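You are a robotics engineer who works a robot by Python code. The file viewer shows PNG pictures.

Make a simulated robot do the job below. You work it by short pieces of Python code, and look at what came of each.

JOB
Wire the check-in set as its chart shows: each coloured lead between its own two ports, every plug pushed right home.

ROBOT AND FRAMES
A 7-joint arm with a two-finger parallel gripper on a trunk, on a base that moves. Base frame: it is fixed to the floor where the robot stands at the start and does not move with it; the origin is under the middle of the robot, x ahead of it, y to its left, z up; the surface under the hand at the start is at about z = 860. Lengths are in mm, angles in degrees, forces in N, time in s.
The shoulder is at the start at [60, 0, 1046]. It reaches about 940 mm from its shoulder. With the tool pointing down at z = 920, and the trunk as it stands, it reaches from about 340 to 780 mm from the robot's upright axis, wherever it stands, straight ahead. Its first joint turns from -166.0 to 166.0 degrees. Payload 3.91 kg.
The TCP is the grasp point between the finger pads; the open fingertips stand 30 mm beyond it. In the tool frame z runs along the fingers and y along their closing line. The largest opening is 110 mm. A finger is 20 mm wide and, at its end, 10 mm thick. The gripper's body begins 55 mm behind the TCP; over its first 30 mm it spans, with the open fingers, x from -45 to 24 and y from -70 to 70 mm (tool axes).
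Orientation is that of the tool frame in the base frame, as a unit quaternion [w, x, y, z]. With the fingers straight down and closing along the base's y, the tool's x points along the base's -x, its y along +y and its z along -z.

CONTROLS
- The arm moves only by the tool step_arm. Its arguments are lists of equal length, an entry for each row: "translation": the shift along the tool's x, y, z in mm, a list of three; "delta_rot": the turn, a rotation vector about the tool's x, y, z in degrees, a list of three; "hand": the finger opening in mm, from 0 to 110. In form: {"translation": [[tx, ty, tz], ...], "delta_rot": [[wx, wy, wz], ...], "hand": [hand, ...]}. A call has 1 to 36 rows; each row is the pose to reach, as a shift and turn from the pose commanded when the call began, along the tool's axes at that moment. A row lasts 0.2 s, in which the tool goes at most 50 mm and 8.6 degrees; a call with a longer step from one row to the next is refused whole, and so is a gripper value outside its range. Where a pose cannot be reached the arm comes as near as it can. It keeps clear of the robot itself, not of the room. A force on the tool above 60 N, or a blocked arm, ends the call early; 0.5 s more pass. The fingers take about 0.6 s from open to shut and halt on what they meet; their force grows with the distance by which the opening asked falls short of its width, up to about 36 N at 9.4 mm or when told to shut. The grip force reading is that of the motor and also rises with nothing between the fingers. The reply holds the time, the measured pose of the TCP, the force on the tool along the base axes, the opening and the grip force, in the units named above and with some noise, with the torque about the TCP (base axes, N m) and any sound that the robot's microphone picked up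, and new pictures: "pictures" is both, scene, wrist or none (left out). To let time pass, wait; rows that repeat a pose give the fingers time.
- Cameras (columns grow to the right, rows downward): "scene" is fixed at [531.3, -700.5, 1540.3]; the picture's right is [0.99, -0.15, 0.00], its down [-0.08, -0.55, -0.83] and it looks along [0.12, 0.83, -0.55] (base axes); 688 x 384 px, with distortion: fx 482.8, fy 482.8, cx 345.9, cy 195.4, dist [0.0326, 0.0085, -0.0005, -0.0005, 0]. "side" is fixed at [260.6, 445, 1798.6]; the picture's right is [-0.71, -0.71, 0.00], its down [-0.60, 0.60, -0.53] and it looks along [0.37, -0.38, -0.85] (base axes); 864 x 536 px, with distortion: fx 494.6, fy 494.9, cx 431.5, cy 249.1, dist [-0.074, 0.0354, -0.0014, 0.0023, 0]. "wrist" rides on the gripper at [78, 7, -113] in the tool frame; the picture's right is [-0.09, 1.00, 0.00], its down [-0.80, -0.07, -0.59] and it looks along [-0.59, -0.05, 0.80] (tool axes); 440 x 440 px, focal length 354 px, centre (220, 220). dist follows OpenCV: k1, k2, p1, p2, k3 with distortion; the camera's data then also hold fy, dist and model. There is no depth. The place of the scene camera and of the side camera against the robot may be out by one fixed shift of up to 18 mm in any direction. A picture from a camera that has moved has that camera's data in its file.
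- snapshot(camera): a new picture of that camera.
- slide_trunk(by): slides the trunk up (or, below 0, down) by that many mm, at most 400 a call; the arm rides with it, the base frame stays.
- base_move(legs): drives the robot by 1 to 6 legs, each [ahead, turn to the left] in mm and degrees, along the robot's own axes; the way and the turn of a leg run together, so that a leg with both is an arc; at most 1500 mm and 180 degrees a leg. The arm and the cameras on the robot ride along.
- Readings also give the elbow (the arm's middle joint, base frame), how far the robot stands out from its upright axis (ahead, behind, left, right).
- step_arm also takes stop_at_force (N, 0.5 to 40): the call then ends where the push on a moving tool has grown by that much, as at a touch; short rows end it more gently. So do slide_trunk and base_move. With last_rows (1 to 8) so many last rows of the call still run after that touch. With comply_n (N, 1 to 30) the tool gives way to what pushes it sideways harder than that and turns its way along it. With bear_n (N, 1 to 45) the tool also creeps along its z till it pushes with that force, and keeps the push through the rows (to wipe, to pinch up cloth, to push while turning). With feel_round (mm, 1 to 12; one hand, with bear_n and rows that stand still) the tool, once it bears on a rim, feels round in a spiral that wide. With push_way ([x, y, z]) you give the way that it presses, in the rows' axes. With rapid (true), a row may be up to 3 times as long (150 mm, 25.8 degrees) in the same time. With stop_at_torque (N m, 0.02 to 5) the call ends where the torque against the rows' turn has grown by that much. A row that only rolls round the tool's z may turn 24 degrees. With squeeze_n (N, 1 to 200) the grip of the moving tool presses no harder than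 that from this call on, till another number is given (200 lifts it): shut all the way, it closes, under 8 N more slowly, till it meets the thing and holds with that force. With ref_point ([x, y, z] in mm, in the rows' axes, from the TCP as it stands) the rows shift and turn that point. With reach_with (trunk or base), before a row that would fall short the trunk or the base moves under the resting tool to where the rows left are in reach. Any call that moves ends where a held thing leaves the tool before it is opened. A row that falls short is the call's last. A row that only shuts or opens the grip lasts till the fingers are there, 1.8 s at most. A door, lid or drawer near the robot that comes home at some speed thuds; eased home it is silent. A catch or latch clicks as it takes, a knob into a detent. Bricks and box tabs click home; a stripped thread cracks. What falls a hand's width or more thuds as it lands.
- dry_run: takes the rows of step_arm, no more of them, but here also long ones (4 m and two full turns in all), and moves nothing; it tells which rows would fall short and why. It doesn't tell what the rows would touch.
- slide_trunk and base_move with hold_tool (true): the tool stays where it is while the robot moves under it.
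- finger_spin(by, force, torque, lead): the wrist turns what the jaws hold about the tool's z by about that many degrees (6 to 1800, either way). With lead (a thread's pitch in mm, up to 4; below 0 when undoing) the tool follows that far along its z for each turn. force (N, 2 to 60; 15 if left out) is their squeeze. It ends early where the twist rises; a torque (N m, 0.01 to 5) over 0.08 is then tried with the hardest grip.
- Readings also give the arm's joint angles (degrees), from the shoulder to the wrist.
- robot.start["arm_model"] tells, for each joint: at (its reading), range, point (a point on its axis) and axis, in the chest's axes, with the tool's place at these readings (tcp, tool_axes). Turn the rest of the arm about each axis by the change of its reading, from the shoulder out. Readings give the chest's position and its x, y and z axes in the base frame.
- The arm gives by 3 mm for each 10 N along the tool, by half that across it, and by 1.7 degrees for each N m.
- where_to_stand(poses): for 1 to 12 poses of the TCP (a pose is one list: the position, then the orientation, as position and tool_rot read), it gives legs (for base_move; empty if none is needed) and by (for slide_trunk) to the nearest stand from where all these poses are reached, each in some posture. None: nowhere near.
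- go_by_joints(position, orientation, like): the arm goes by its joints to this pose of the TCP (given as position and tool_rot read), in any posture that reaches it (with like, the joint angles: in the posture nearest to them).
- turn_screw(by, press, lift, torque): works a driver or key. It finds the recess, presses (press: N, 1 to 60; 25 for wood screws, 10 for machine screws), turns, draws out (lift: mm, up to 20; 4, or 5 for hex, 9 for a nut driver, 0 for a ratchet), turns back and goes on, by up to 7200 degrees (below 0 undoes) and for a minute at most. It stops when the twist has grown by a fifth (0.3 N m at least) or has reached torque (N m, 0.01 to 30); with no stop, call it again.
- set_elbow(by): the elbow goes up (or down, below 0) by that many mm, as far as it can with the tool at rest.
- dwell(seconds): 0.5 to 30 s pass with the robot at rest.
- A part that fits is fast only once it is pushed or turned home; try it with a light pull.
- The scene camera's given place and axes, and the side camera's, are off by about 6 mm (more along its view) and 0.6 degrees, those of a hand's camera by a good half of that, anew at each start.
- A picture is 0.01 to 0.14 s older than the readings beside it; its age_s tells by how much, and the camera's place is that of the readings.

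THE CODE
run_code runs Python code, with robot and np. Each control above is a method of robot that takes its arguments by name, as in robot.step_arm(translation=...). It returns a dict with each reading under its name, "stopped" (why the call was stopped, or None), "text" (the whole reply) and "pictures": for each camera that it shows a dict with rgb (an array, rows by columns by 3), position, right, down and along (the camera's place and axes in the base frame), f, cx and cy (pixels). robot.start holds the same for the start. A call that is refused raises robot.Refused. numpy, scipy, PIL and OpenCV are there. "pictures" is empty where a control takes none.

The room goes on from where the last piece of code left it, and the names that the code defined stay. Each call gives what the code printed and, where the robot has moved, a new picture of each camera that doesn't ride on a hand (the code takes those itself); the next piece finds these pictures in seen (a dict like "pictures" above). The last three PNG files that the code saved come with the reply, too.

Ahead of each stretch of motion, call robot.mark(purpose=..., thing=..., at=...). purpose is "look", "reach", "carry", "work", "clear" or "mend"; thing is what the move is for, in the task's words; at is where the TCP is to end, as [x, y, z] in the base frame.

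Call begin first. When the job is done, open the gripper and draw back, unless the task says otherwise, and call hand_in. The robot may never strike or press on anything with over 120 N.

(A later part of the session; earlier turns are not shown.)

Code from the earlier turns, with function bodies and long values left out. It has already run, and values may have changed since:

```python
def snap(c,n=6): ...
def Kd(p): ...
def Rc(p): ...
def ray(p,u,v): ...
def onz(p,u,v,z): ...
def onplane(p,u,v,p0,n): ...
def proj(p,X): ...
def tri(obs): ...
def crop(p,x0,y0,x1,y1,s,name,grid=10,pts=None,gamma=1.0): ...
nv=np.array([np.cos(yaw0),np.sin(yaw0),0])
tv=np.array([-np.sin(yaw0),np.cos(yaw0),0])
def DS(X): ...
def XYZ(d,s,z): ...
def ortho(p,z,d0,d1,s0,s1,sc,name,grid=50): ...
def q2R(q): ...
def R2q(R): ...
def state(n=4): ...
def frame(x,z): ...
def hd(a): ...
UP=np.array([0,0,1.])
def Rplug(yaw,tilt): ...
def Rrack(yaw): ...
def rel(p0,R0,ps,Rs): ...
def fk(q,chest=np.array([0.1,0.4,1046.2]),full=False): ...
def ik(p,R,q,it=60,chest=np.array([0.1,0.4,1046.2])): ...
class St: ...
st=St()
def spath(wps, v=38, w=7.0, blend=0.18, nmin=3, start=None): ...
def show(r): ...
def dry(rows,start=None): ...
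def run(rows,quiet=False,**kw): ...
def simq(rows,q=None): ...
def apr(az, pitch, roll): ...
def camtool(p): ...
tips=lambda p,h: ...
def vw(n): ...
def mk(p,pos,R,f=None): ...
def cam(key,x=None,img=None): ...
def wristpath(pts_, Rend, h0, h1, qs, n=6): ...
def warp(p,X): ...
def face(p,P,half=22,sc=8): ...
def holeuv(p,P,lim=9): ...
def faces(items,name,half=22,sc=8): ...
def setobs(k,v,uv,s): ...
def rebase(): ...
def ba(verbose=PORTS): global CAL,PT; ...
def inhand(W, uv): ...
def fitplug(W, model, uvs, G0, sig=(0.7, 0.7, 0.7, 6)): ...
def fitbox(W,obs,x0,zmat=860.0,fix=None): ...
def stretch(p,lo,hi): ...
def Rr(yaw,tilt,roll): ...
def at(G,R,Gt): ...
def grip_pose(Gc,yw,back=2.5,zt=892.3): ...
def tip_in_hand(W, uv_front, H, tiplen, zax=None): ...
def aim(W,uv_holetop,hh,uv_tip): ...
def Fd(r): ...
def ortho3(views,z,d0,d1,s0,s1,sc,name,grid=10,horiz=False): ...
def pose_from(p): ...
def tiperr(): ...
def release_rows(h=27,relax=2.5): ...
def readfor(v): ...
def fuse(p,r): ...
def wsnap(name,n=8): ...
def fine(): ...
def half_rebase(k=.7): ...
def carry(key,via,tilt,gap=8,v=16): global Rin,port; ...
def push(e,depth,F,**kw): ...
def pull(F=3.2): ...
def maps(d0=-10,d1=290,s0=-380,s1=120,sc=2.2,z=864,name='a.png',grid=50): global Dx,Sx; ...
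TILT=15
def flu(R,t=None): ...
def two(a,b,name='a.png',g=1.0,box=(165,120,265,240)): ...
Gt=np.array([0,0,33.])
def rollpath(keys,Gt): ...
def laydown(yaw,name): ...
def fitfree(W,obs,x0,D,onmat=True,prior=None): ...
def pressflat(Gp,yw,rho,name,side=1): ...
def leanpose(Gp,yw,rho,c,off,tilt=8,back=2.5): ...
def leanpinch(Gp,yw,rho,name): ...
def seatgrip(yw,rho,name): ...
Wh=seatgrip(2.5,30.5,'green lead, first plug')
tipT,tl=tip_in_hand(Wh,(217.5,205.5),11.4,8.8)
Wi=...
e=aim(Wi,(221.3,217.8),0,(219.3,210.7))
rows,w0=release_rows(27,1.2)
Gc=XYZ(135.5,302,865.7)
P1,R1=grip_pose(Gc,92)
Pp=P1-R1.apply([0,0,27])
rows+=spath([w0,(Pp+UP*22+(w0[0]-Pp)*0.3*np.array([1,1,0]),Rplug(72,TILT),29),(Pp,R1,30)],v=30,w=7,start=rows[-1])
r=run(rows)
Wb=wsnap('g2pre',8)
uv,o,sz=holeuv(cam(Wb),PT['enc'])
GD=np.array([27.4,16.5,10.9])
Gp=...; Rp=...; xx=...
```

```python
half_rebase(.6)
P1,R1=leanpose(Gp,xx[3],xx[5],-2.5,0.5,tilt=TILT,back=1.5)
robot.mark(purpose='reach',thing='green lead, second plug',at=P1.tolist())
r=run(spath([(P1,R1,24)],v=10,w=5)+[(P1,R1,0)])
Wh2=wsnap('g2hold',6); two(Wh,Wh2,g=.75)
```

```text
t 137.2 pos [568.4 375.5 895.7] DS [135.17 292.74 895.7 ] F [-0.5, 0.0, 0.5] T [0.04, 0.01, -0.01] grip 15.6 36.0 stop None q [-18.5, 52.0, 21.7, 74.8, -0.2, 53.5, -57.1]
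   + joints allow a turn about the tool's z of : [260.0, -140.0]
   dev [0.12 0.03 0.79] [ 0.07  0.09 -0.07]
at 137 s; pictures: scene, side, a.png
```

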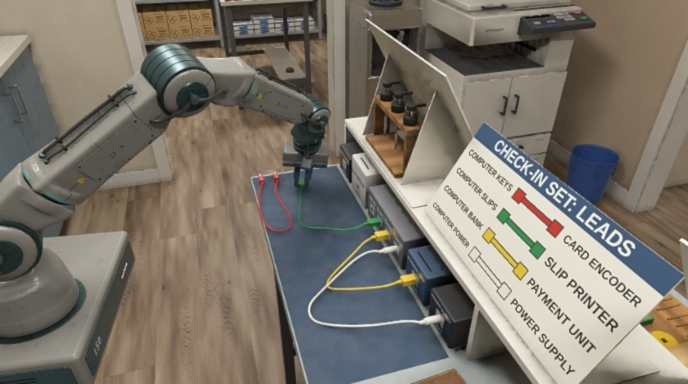

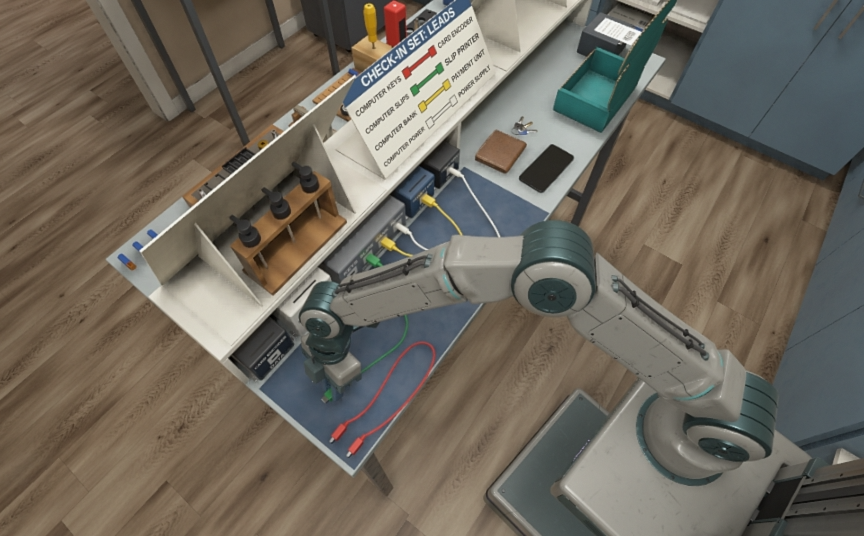

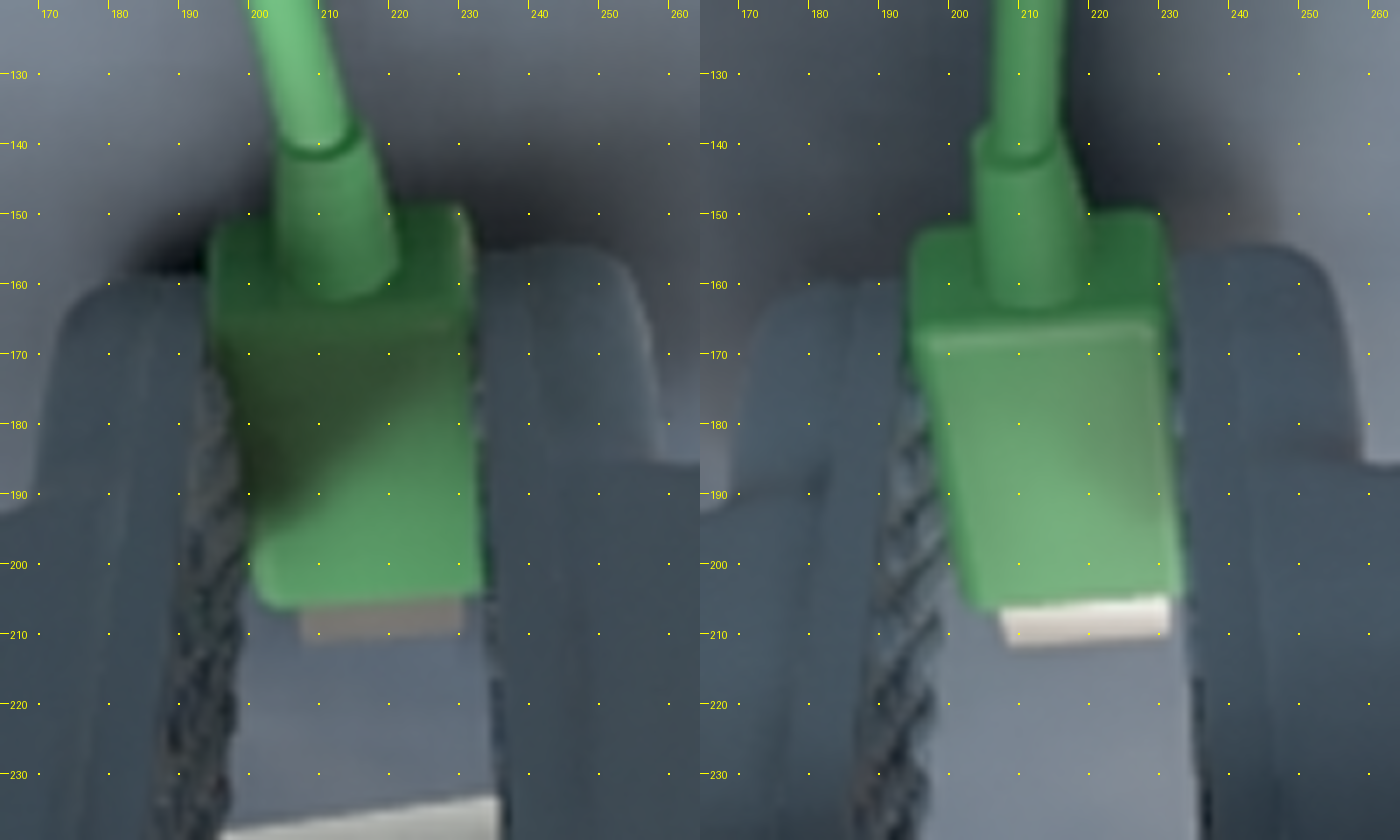

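```python
Gp2,Rp2,xx2=fitfree(Wh2,[((-1,1,1),(232.3,164.3)),((-1,-1,1),(194.4,167.3)),((1,-1,1),(201.5,207)),((1,1,1),(234,204.4)),((-1,1,-1),(231.3,149)),((-1,-1,-1),(194.4,152))],[565,380,866,91,0,8],GD)
f=Rp2.apply([1,0,0]);f[2]=0;f/=np.linalg.norm(f)
X=onz(cam(Wh2),217.7,205.7,Gp2[2]+5.3); T=X+f*9.2-Rp2.apply([0,0,5.3]); T[2]=Gp2[2]
old=tipT.copy(); tipT=Wh2['tR'].inv().apply(T-Wh2['tp']); print(old,tipT, Wh2['tR'].inv().apply(Gp+Rp.apply([23,0,0])-Wh2['tp'])); tipT[1]=-0.4
THING='green lead at the slip printer'
Wi=carry('printer',lambda P:[(XYZ(128,285,912),Rr(84,TILT,-4)),(XYZ(92,238,926),Rplug(42,TILT)),(P-nv*10+tv*5+UP*1,Rplug(13,TILT))],15,v=16)
```

```text
DS [136.5  303.69 866.15] yaw,pitch(down),roll [89.18  0.21  6.68] res [-0.5   0.39  0.65  0.24  0.09  0.03 -0.04  0.22 -0.94 -0.38  0.71 -0.6   0.08]
[-23.65  -0.15  34.95] [-24.89  -0.78  36.98] [-23.69   0.26  36.46]
t 140.6 pos [664.2 298.7 925.5] DS [ 50.99 203.35 925.5 ] F [-0.1, -0.6, 0.2] T [-0.02, -0.02, -0.03] grip 15.6 35.9 stop None q [-35.4, 48.0, -13.1, 74.5, 7.0, 44.3, 15.0]
   + joints allow a turn about the tool's z of : [180.0, -220.0]
   dev [1.36 1.36 0.57] [0.16 0.15 0.  ]
tip: gap, left, up [6.42 1.34 0.37] rot err [ 0.12  0.18 -0.  ]
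at 141 s; pictures: scene, side, a.png, b.png
```

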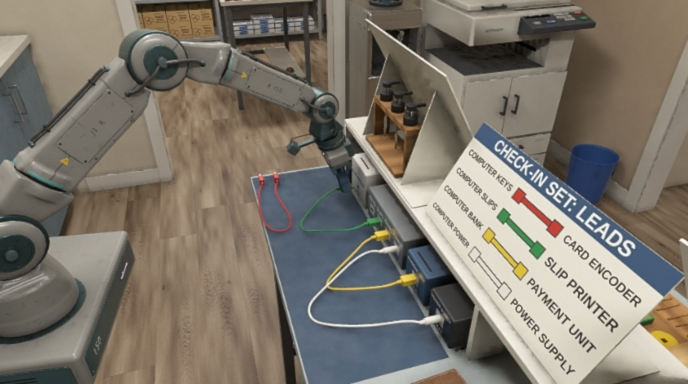

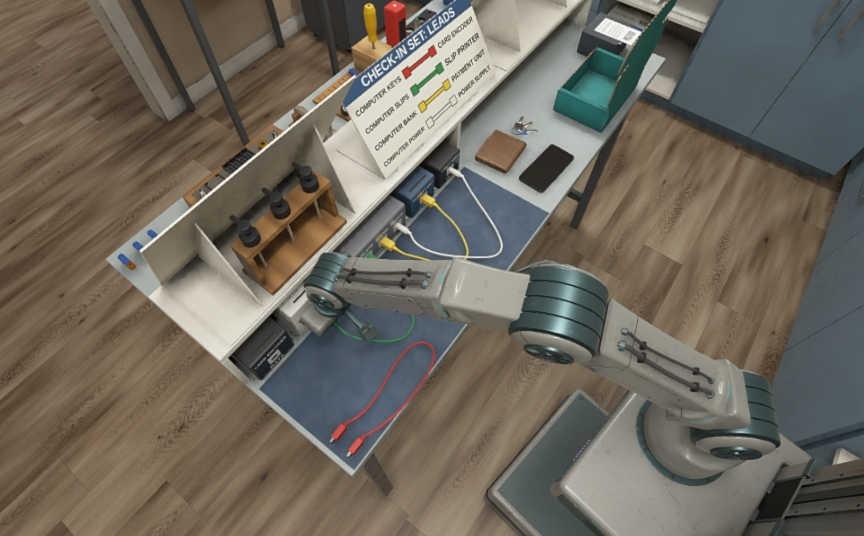

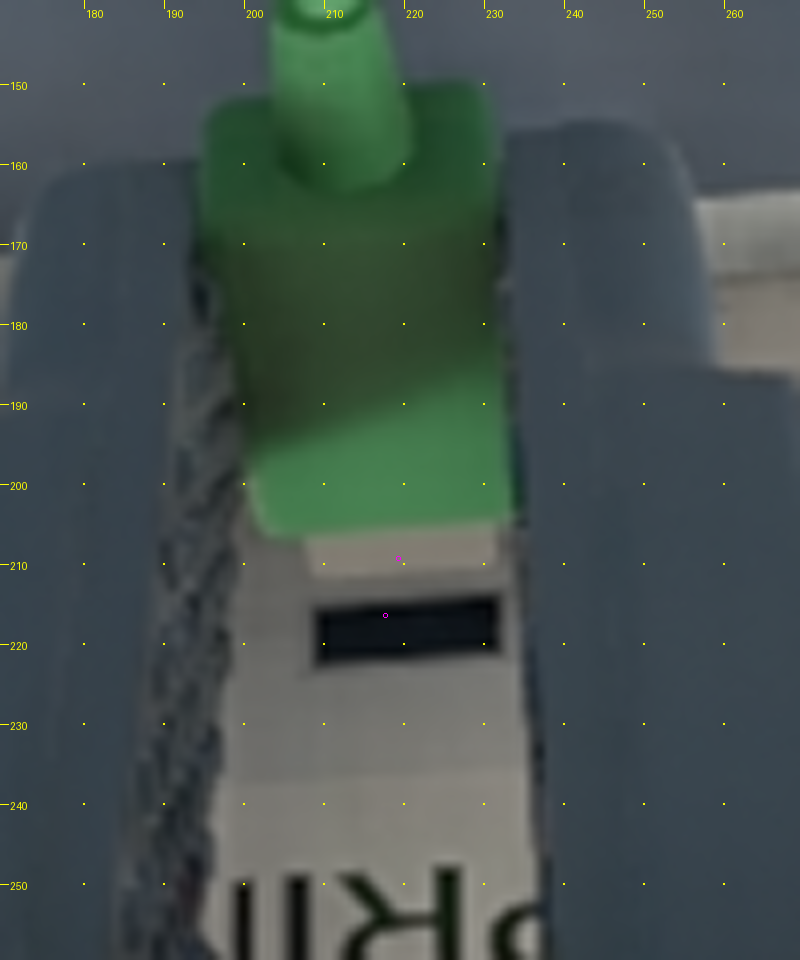

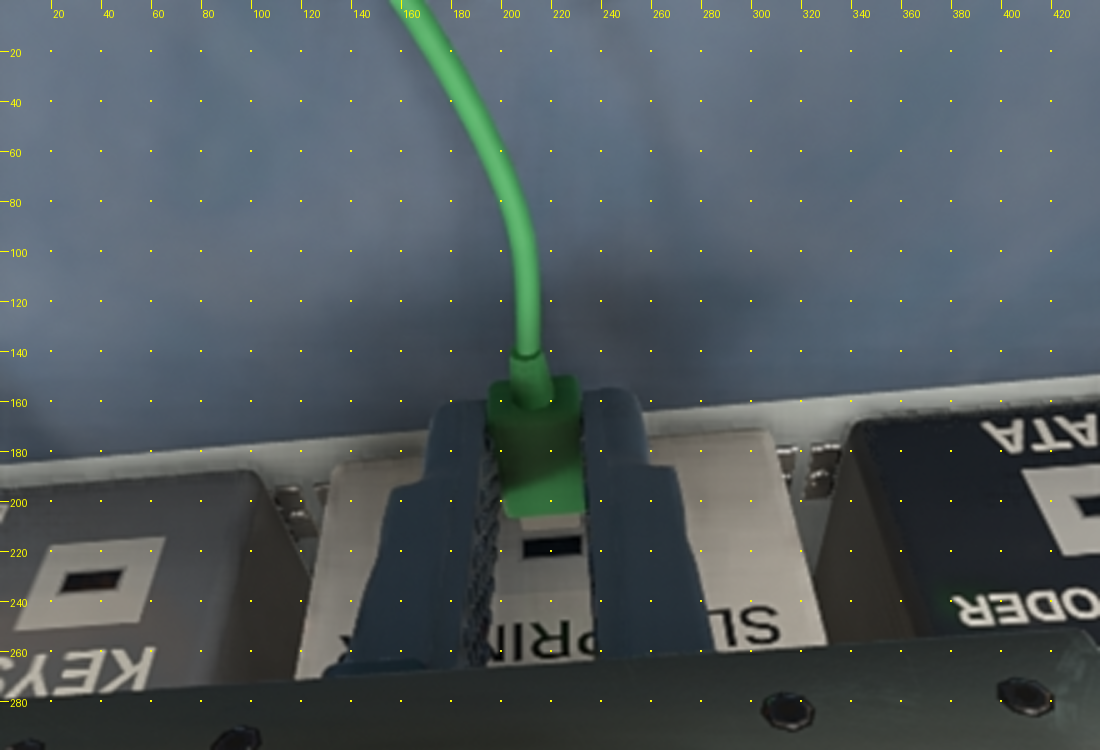

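```python
uv,o,sz=holeuv(cam(Wi),PT['keys']);print(uv,o,sz);setobs('keys',Wi['name'],uv,.4);setobs('printer',Wi['name'],(220.5,218.3),.4)
e=aim(Wi,(220.5,218.3),0,(220,210.9)); e[0]+=1.0; e[2]-=0.7
r=push(e,15.5,16)
if r.get('heard')=='snap' and not r['stopped']:
    pull(2.8); Wq=wsnap('pull',4); two(vw('push'),Wq,g=.8)
maps(-10,290,-120,420,2.2,864,'b.png')
```

```text
[ 36.11 231.91] [-1.64 -1.07] [13.25  5.62]
gap, go left, go up [ 6.42 -0.3   1.1 ] tip top over axis 2.449642444095957
F [-12.05  -0.52  -0.88] T [-0.09, 0.31, 0.01] heard snap None
tip: gap, left, up [-11.21   0.21  -0.09] rot err [-0.09  0.99  0.1 ]
pull F [ 2.49  1.99 -1.63] None None
tip: gap, left, up [-11.25   0.08  -0.15] rot err [0.16 0.04 0.13]
at 145 s; pictures: scene, side, a.png, b.png
```

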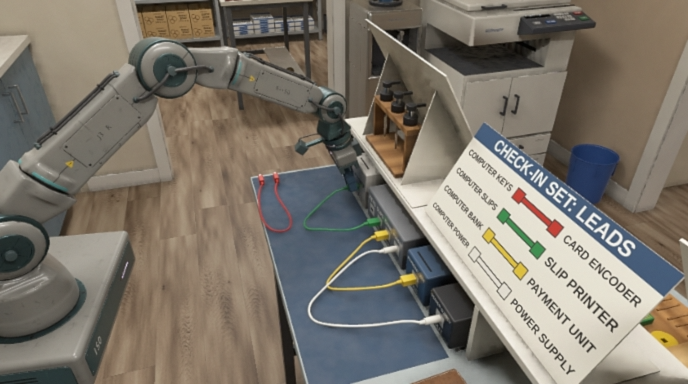

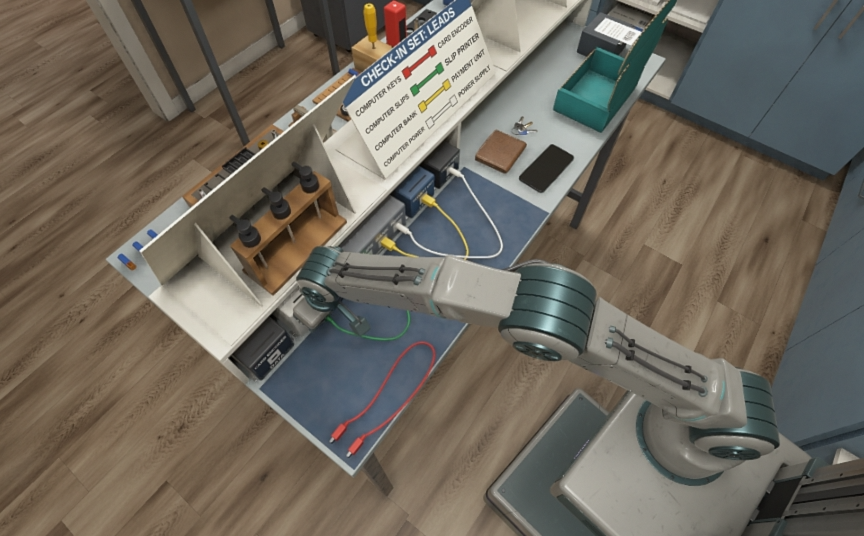

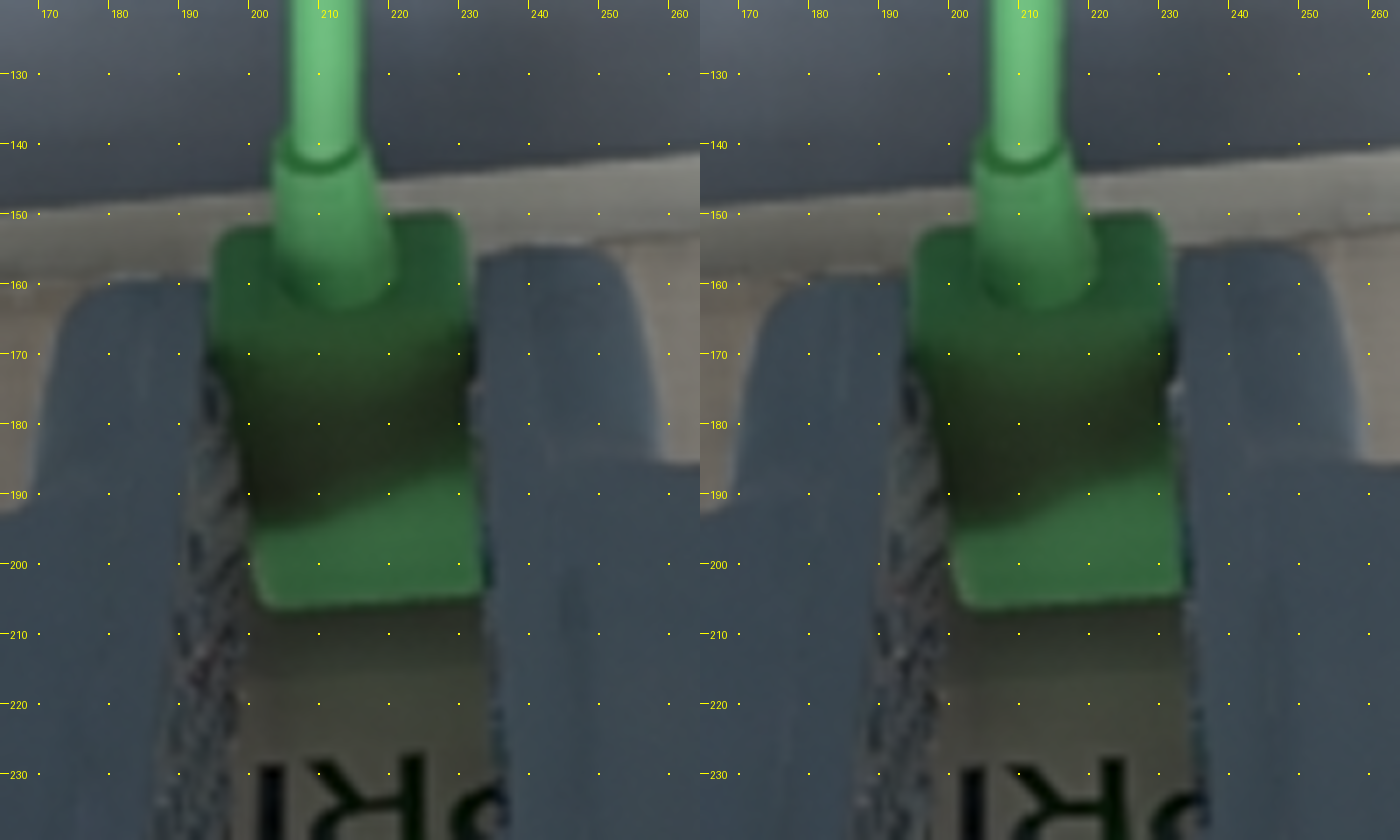

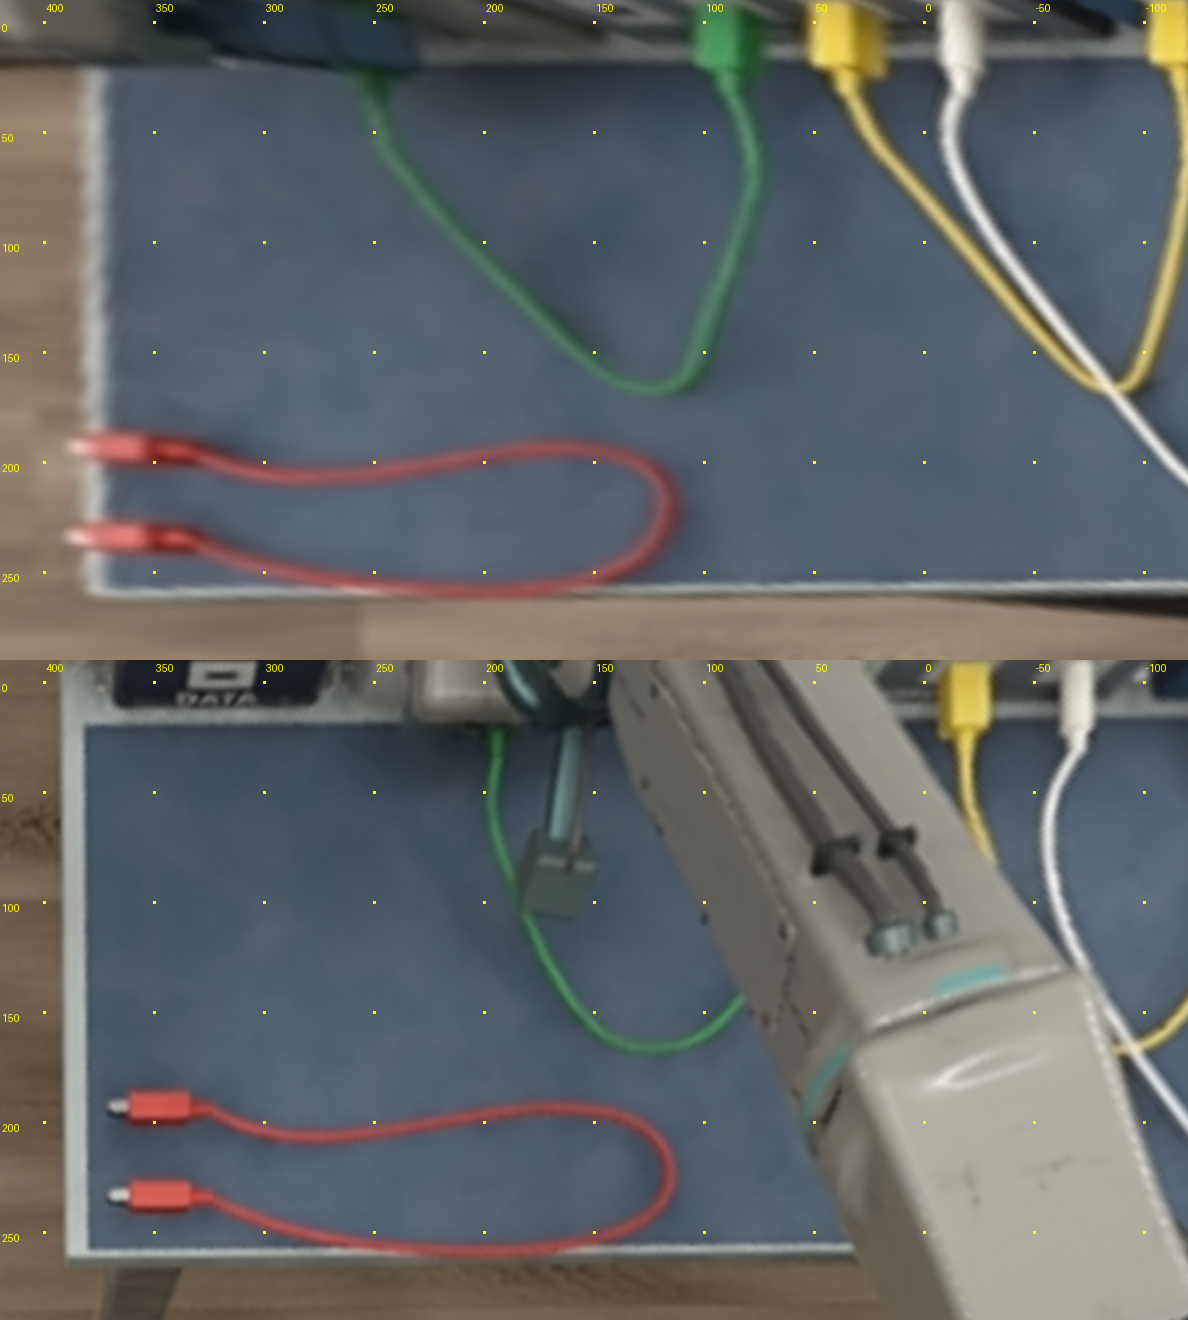

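```python
ba([])
rows,w0=release_rows(27,1.2)
Gc=XYZ(194,348.5,868.1); R1=Rr(98.5,8,0); P1=at(Gc-hd(98.5)*2,R1,Gt); Pp=P1-R1.apply([0,0,24])
rows+=spath([w0,(Pp+UP*20+(w0[0]-Pp)*0.3*np.array([1,1,0]),Rplug(76,10),26),(Pp,R1,25)],v=30,w=7,start=rows[-1])
robot.mark(purpose='reach',thing='red lead, first plug',at=Pp.tolist())
r=run(rows)
Wb=wsnap('r1pre',8); crop(Wb,170,80,320,200,7,'a.png',gamma=.8)
```

```text
rms 0.6722657510266706 max 2.5664960156729677
CAL [ 5.48  2.14 -7.12 -0.06  0.03  0.02  0.23  0.47 -0.49  0.87] sd [0.29 0.23 0.4  0.06 0.04 0.06 0.62 0.42 0.76 0.22]
ft [-0.01 -2.09  0.08  0.39  0.78 -0.03  0.87  0.44  0.54  0.07  0.26  0.36]
t 149.1 pos [502.9 411.2 923.9] DS [195.07 337.21 923.9 ] F [-0.6, 0.1, -0.9] T [0.01, 0.0, -0.02] grip 26.7 0.0 stop None q [-30.0, 43.3, 16.5, 83.6, -5.9, 49.9, -53.3]
   + joints allow a turn about the tool's z of : [260.0, -150.0]
   dev [-0.95 -1.51 -0.65] [ 0.22 -0.02  0.12]
at 149 s; pictures: scene, side, a.png
```

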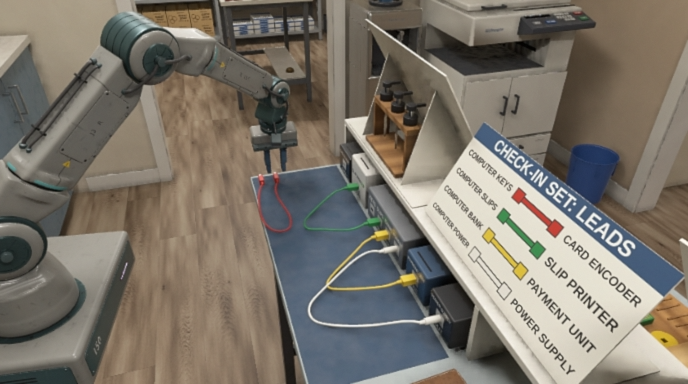

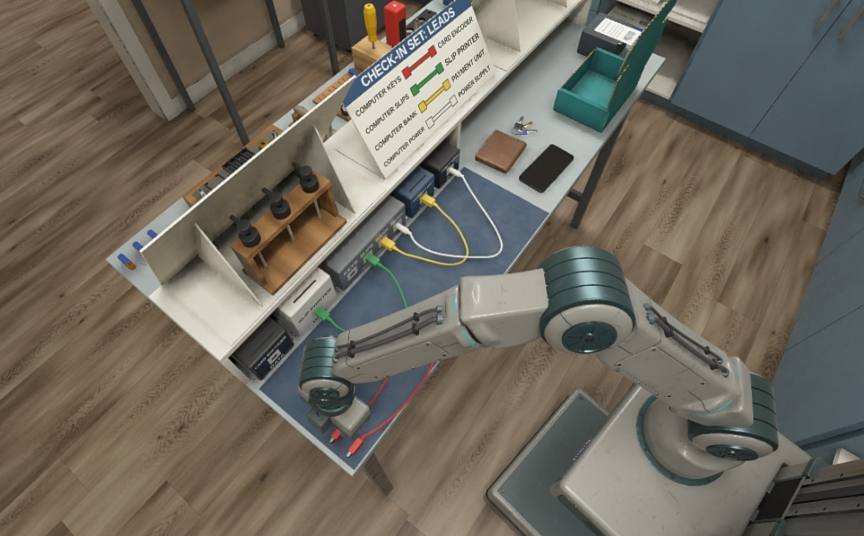

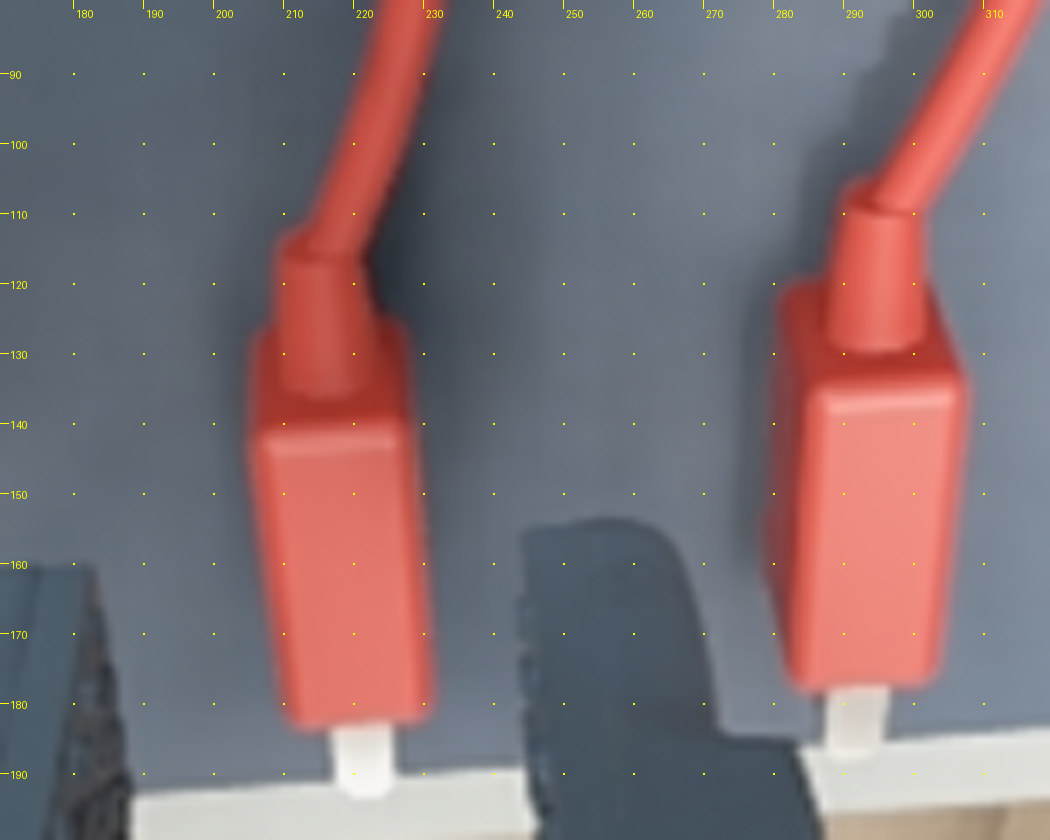

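```python
x1=fitbox(Wb,[((-1,1,1),(228.6,140)),((-1,-1,1),(205,141.8)),((1,-1,1),(210.3,184)),((1,1,1),(231.7,182.4)),((-1,1,-1),(227.6,124.5)),((-1,-1,-1),(205.6,126.3))],[503,420,98,28,11,16,0,0])
Gc=np.array([x1[0],x1[1],868.1]); R1=Rr(x1[2],8,0); P1=at(Gc-hd(x1[2])*2,R1,Gt); half_rebase(.5)
keysR=[(180,340,877,94,2),(155,312,884,82,18),(136,288,886,70,38),(125,273,885,62,56)]
wps=rollpath(keysR,Gt); rows=spath(wps,v=16,w=6.5,start=(P1,R1,0)); dr=dry([(P1,R1,0)]+rows); print(dr)
if 'every row' in dr:
    robot.mark(purpose='reach',thing='red lead, first plug',at=P1.tolist())
    r=run(spath([(P1,R1,25)],v=10,w=5)+[(P1,R1,0)])
    if 9.5<r['grip_width']<12.5:
        robot.mark(purpose='carry',thing='red lead, first plug: roll it flat',at=wps[-1][0].tolist())
        r=run(rows)
        Wb=wsnap('r1rolled',6); crop(Wb,0,0,440,300,2.5,'b.png',grid=20); Sx=snap('scene',6); crop(Sx,230,120,370,250,7,'a.png')
```

```text
DS [195.3  349.29] yaw 98.21289888344776 LWH [27.44 11.98 15.35] pitch,roll [-0.1  -0.03] res [-0.03 -0.    0.03  0.01  0.07 -0.04 -0.05  0.04  0.09  0.02 -0.1  -0.03 -0.03 -0.01]
every row is in reach
t 150.8 pos [502.7 417.6 899.4] DS [194.37 343.57 899.4 ] F [-0.2, -0.5, -0.8] T [0.01, 0.01, 0.02] grip 11.0 35.9 stop None q [-30.7, 45.5, 16.1, 83.8, -6.3, 47.5, -52.3]
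   + joints allow a turn about the tool's z of : [260.0, -150.0]
   dev [ 0.77  0.99 -1.38] [ 0.21  0.02 -0.16]
t 153.9 pos [553.7 366.5 903. ] DS [150.98 285.87 903.  ] F [0.5, 0.3, 0.5] T [-0.01, 0.01, -0.01] grip 11.0 35.8 stop None q [-87.2, 61.4, -53.1, 98.0, -28.2, 22.4, 19.6]
   + joints allow a turn about the tool's z of : [230.0, -220.0]
   dev [-1.44  0.47 -0.27] [-0.09 -0.11 -0.1 ]
at 154 s; pictures: scene, side, b.png, a.png
```

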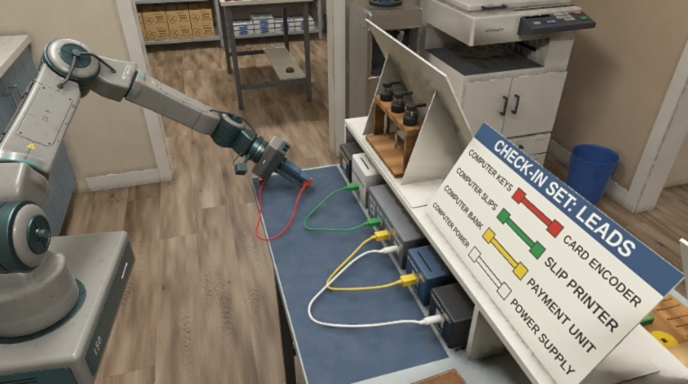

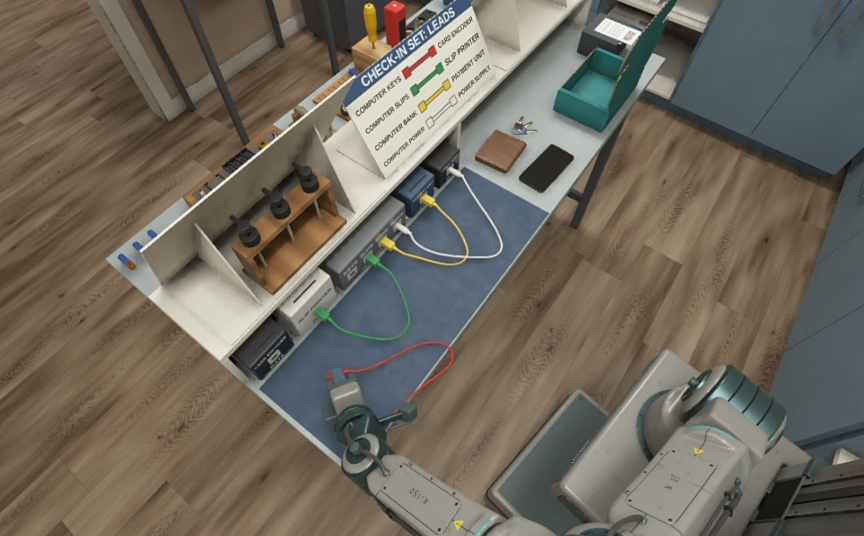

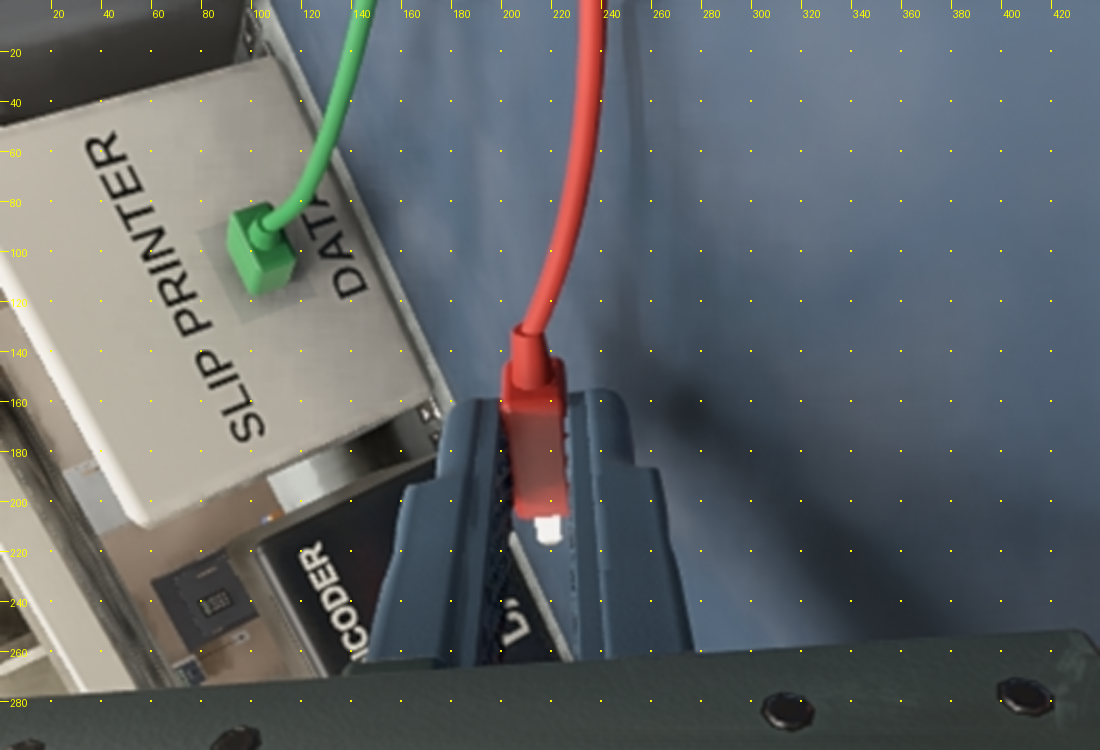

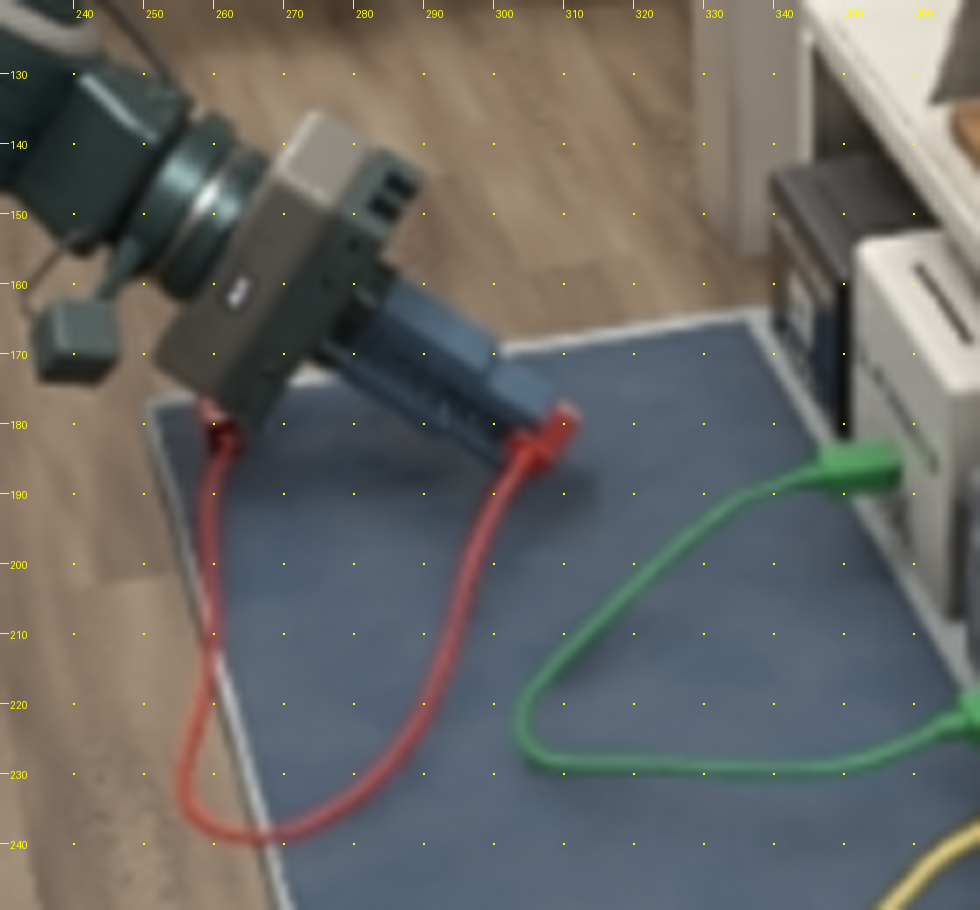

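```python
def laydown(yaw,name,shift=np.zeros(3)):
    fine(); zc=(st.mp+st.mR.apply(Gt))[2]; dz=zc-872.3; P=st.p.copy()
    robot.mark(purpose='carry',thing=name+': lay it flat',at=(P+shift-UP*dz).tolist())
    zs=list(np.linspace(0,dz-2,5)[1:])+[dz-.7,dz+.5,dz+1.5,dz+2.5,dz+3.5]
    r=run([(P-UP*z+shift*min(1,z/(dz-2)),st.R,0) for z in zs],stop_at_force=2.5)
    fine(); Gc=st.mp+st.mR.apply(Gt); print('centre',DS(Gc))
    if Gc[2]>875: return None
    ez=st.R.apply([0,0,1]); P0_=st.p.copy(); R0_=st.R
    rows=[(P0_-ez*x,R0_,h) for x,h in [(3,15),(6,18.5),(10,22),(15,26)]]
    Gc[2]=866; Gc=Gc+hd(yaw+90)*3; P1,R1=grip_pose(Gc,yaw); Pu=P1-R1.apply([0,0,27])
    rows+=spath([(at(Gc+UP*24+hd(yaw+90)*5,Rr(yaw,12,28),[0,0,30]),Rr(yaw,12,28),30),(Pu,R1,30)],v=12,w=7,start=rows[-1])
    robot.mark(purpose='reach',thing=name+', by its narrow sides',at=Pu.tolist())
    r=run(rows)
    Wb=wsnap('laid_'+name,8); crop(Wb,0,0,440,300,2.5,'b.png',grid=20); crop(Wb,165,90,275,205,8,'a.png',gamma=.8); return Wb
Wb=laydown(62,'red lead, first plug',nv*12+tv*4)
```

```text
t 156.1 pos [566.4 373.  890.9] DS [137.5  290.54 890.9 ] F [0.1, -0.5, 1.5] T [-0.03, 0.01, 0.03] grip 11.0 36.3 stop stopped in row 9: the force on the tool changed by as much as was asked; the commanded pose now lies on the row's line, as far along as the tool got q [-85.1, 63.4, -51.9, 95.0, -27.7, 22.7, 19.6]
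   + joints allow a turn about the tool's z of : [220.0, -220.0]
   + stopped in row 9 : the force on the tool changed by as much as was asked; the commanded pose now lies on the row's line, as far along as the tool got
   dev [-0.07  1.34  3.9 ] [-0.18  0.02 -0.05]
centre [112.54 278.25 872.57]
t 159.6 pos [584.  349.7 916.8] DS [123.31 265.02 916.8 ] F [0.0, 0.6, -0.1] T [0.03, 0.0, 0.0] grip 28.8 0.0 stop None q [-25.2, 42.7, 9.1, 85.5, 2.8, 39.3, -32.6]
   + joints allow a turn about the tool's z of : [240.0, -180.0]
   dev [ 1.58 -1.41 -1.58] [ 0.23  0.26 -0.03]
at 160 s; pictures: scene, side, b.png, a.png
```

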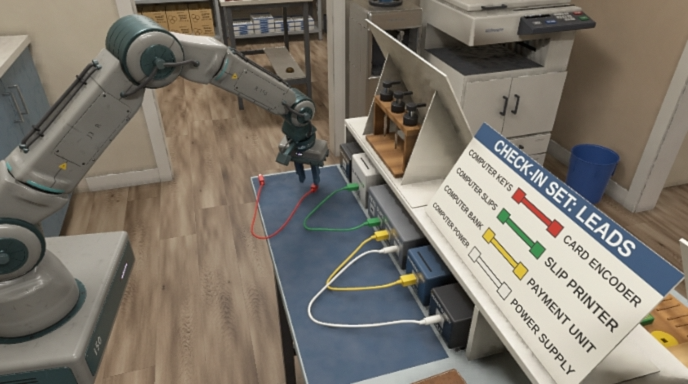

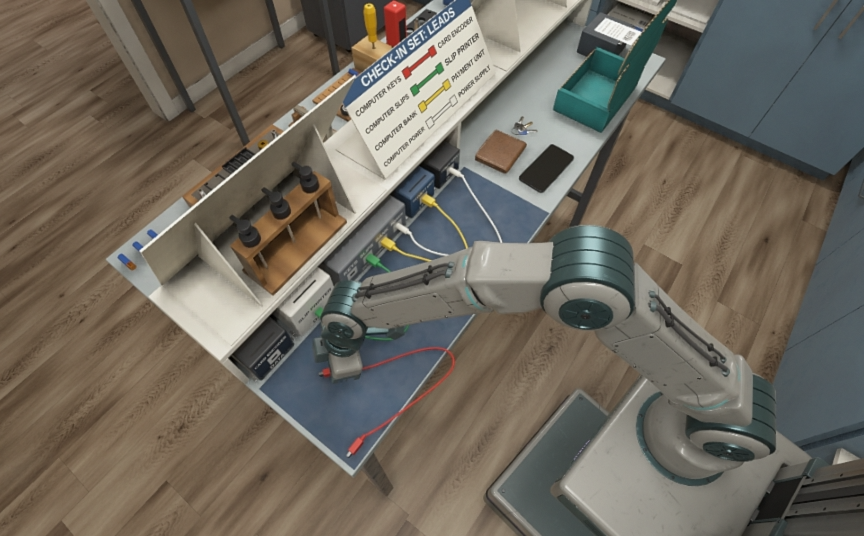

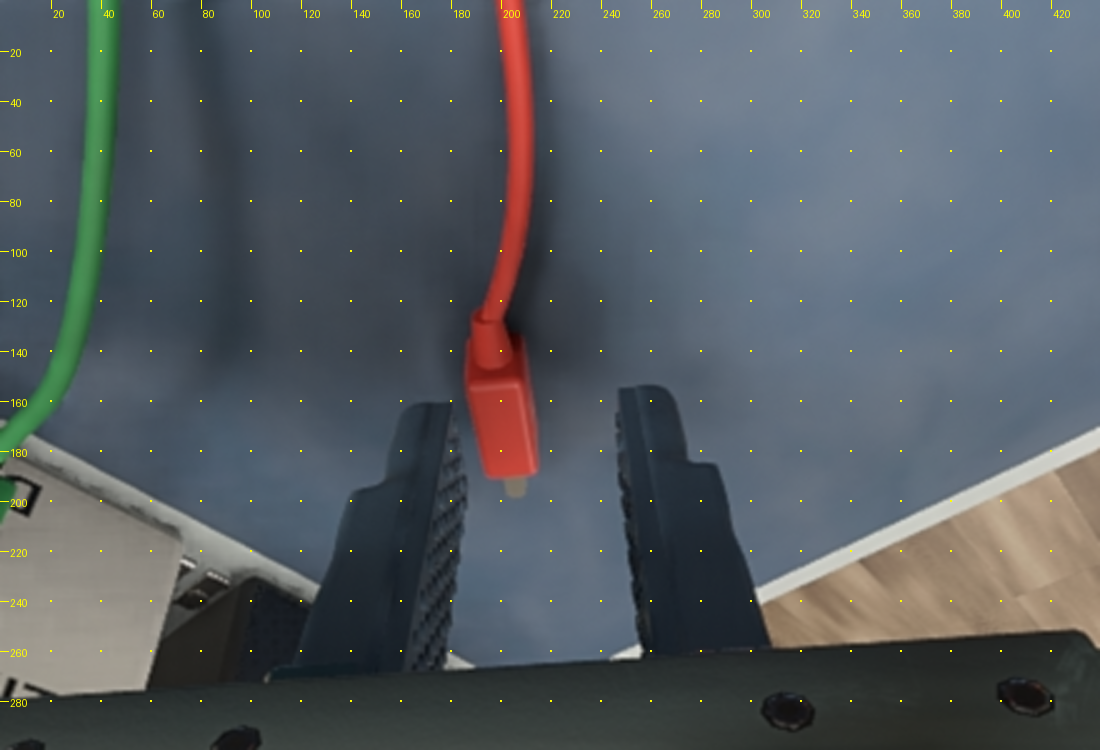

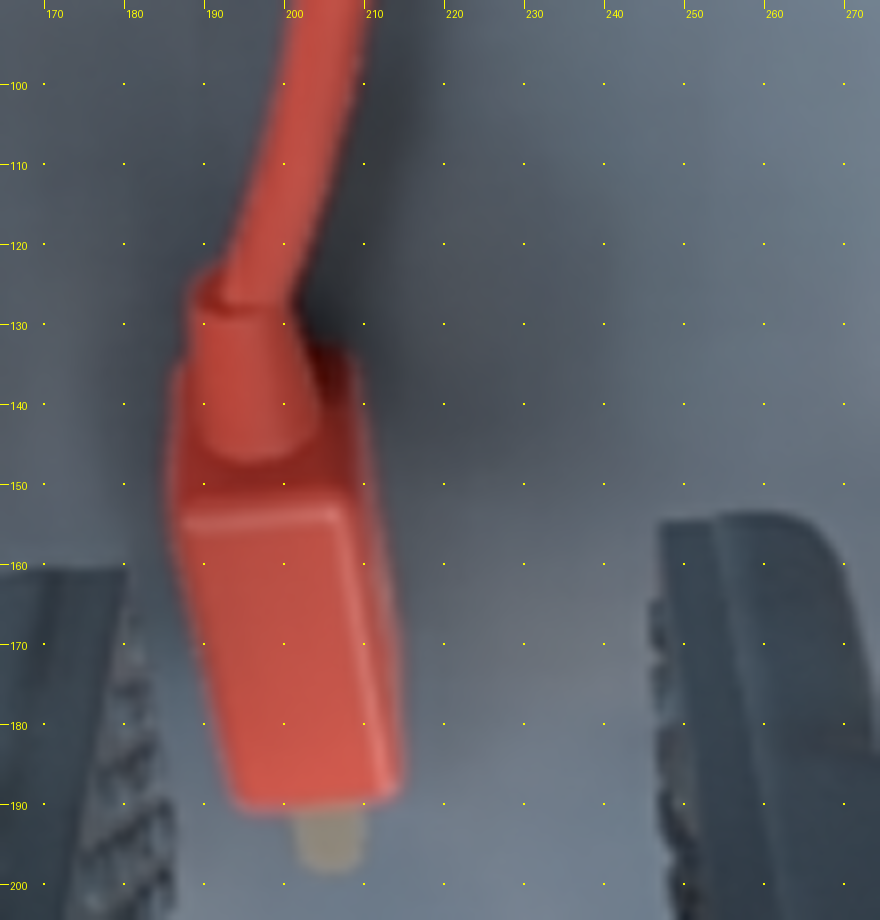

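```python
x1=fitbox(Wb,[((-1,1,1),(209,152)),((-1,-1,1),(185,153.8)),((1,-1,1),(193.6,191.4)),((1,1,1),(214.8,189.8)),((-1,1,-1),(208.6,132)),((-1,-1,-1),(186.2,134))],[593,360,64,28,11,16,0,0])
Gt=np.array([0,0,33.6])
Gc=np.array([x1[0],x1[1],868.1]); R1=Rr(x1[2],8,0); P1=at(Gc-hd(x1[2])*2,R1,Gt); half_rebase(.6)
keysR=[(108,270,886,62,18),(102,262,918,58,55),(96,248,938,53,88),(84,195,935,38,87),(75,145,925,25,80),(72,130,892,20,58)]
wps=rollpath(keysR,Gt); rows=spath(wps,v=18,w=7,start=(P1,R1,0)); dr=dry([(P1,R1,0)]+rows); print(len(rows),dr)
corners=np.array([[x,y,z] for x in(-24,24) for y in(-54,54) for z in(-55,-95)]+[[95,22,-125],[0,60,-205],[0,60,-250]])
for p,R,h in rows[::2]:
    X=p+R.apply(corners); i=np.argmin(X[:,2]); print(DS(X[i])-[0,0,860],corners[i],DS(p+R.apply([0,0,-205]))-[0,0,860])
```

```text
DS [106.1  274.28] yaw 62.431793188360906 LWH [27.52 11.91 15.61] pitch,roll [0.16 0.33] res [-0.1  -0.18  0.11  0.16 -0.06  0.1  -0.04 -0.07  0.12 -0.05 -0.03  0.05  0.05  0.11]
24 every row is in reach
[174.93 276.35  92.38] [ 24  54 -55] [134.26 250.79 246.27]
[187.32 283.83  90.44] [ 24  54 -55] [172.02 276.44 250.77]
[196.62 291.09  83.39] [ 24  54 -55] [211.54 306.8  243.14]
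[200.95 296.14  73.25] [ 24  54 -55] [244.23 335.25 223.55]
[201.42 298.11  61.96] [ 24  54 -55] [269.62 359.62 194.47]
[196.23 294.71  47.44] [ 24  54 -55] [283.26 377.62 154.87]
[187.58 287.64  33.48] [ 24  54 -55] [286.96 388.54 110.53]
[174.64 272.61  26.63] [ 24  54 -55] [267.67 389.41  87.42]
[158.36 251.34  25.65] [ 24  54 -55] [228.92 381.34  89.79]
[142.92 231.26  26.06] [ 24  54 -55] [190.05 365.3  102.24]
[133.75 223.2   27.53] [ 24  54 -55] [164.21 345.97 127.5 ]
[129.16 221.19  30.25] [ 24  54 -55] [149.24 324.28 152.57]
at 160 s; pictures: scene, side
```

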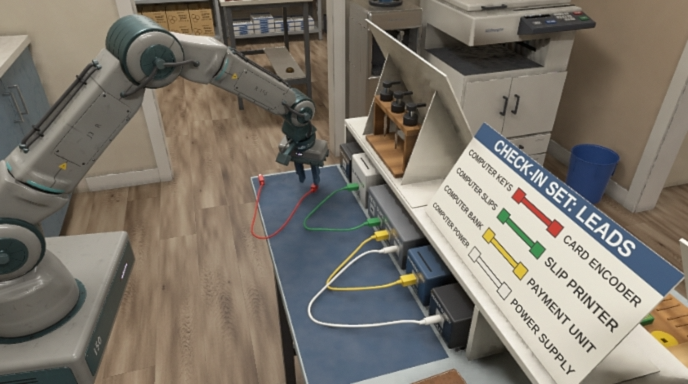

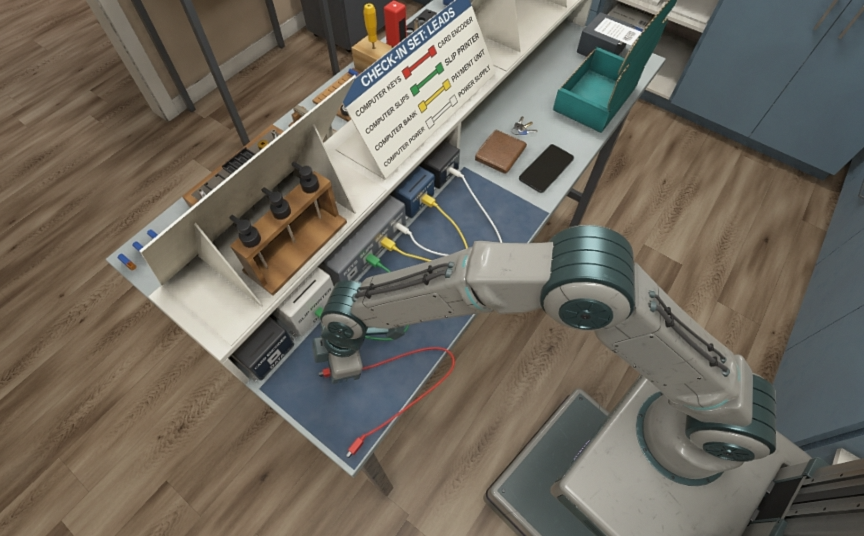

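```python
keysR=[(108,270,886,62,18),(102,262,918,58,55),(96,248,938,53,89),(84,195,936,38,88),(75,140,928,24,84)]
wps=rollpath(keysR,Gt); rows=spath(wps,v=18,w=7,start=(P1,R1,0))
robot.mark(purpose='mend',thing='red lead, first plug, which turned back on edge',at=P1.tolist())
r=run(spath([(P1+UP*10,Rr(62,11,0),30),(P1,R1,27)],v=10,w=5)+[(P1,R1,0)])
Wc=wsnap('r1pinch',4)
if 9.5<r['grip_width']<12.5:
    robot.mark(purpose='carry',thing='red lead, first plug: roll it flat before COMPUTER KEYS',at=wps[-1][0].tolist())
    r=run(rows)
    Wb=wsnap('r1rolled2',6); crop(Wb,0,0,440,300,2.5,'b.png',grid=20); Sx=snap('scene',6); crop(Sx,220,130,380,270,7,'a.png')
```

```text
t 161.4 pos [595.6 355.5 902.7] DS [111.02 269.15 902.7 ] F [-0.2, -0.3, 0.8] T [0.0, -0.03, -0.01] grip 10.9 36.5 stop None q [-28.5, 48.2, 6.0, 76.5, -0.3, 48.5, -29.9]
   + joints allow a turn about the tool's z of : [230.0, -170.0]
   dev [-1.07  0.15  1.33] [ 0.32 -0.12  0.01]
t 166.0 pos [629.6 262.2 931.5] DS [ 90.34 172.02 931.5 ] F [0.6, 0.9, 0.0] T [0.01, 0.0, 0.01] grip 10.9 36.1 stop None q [-70.7, 78.5, -55.1, 70.7, -30.2, 67.3, 28.7]
   + joints allow a turn about the tool's z of : [180.0, -210.0]
   dev [-1.91  1.25  0.02] [ 0.18 -0.41  0.3 ]
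at 166 s; pictures: scene, side, b.png, a.png
```

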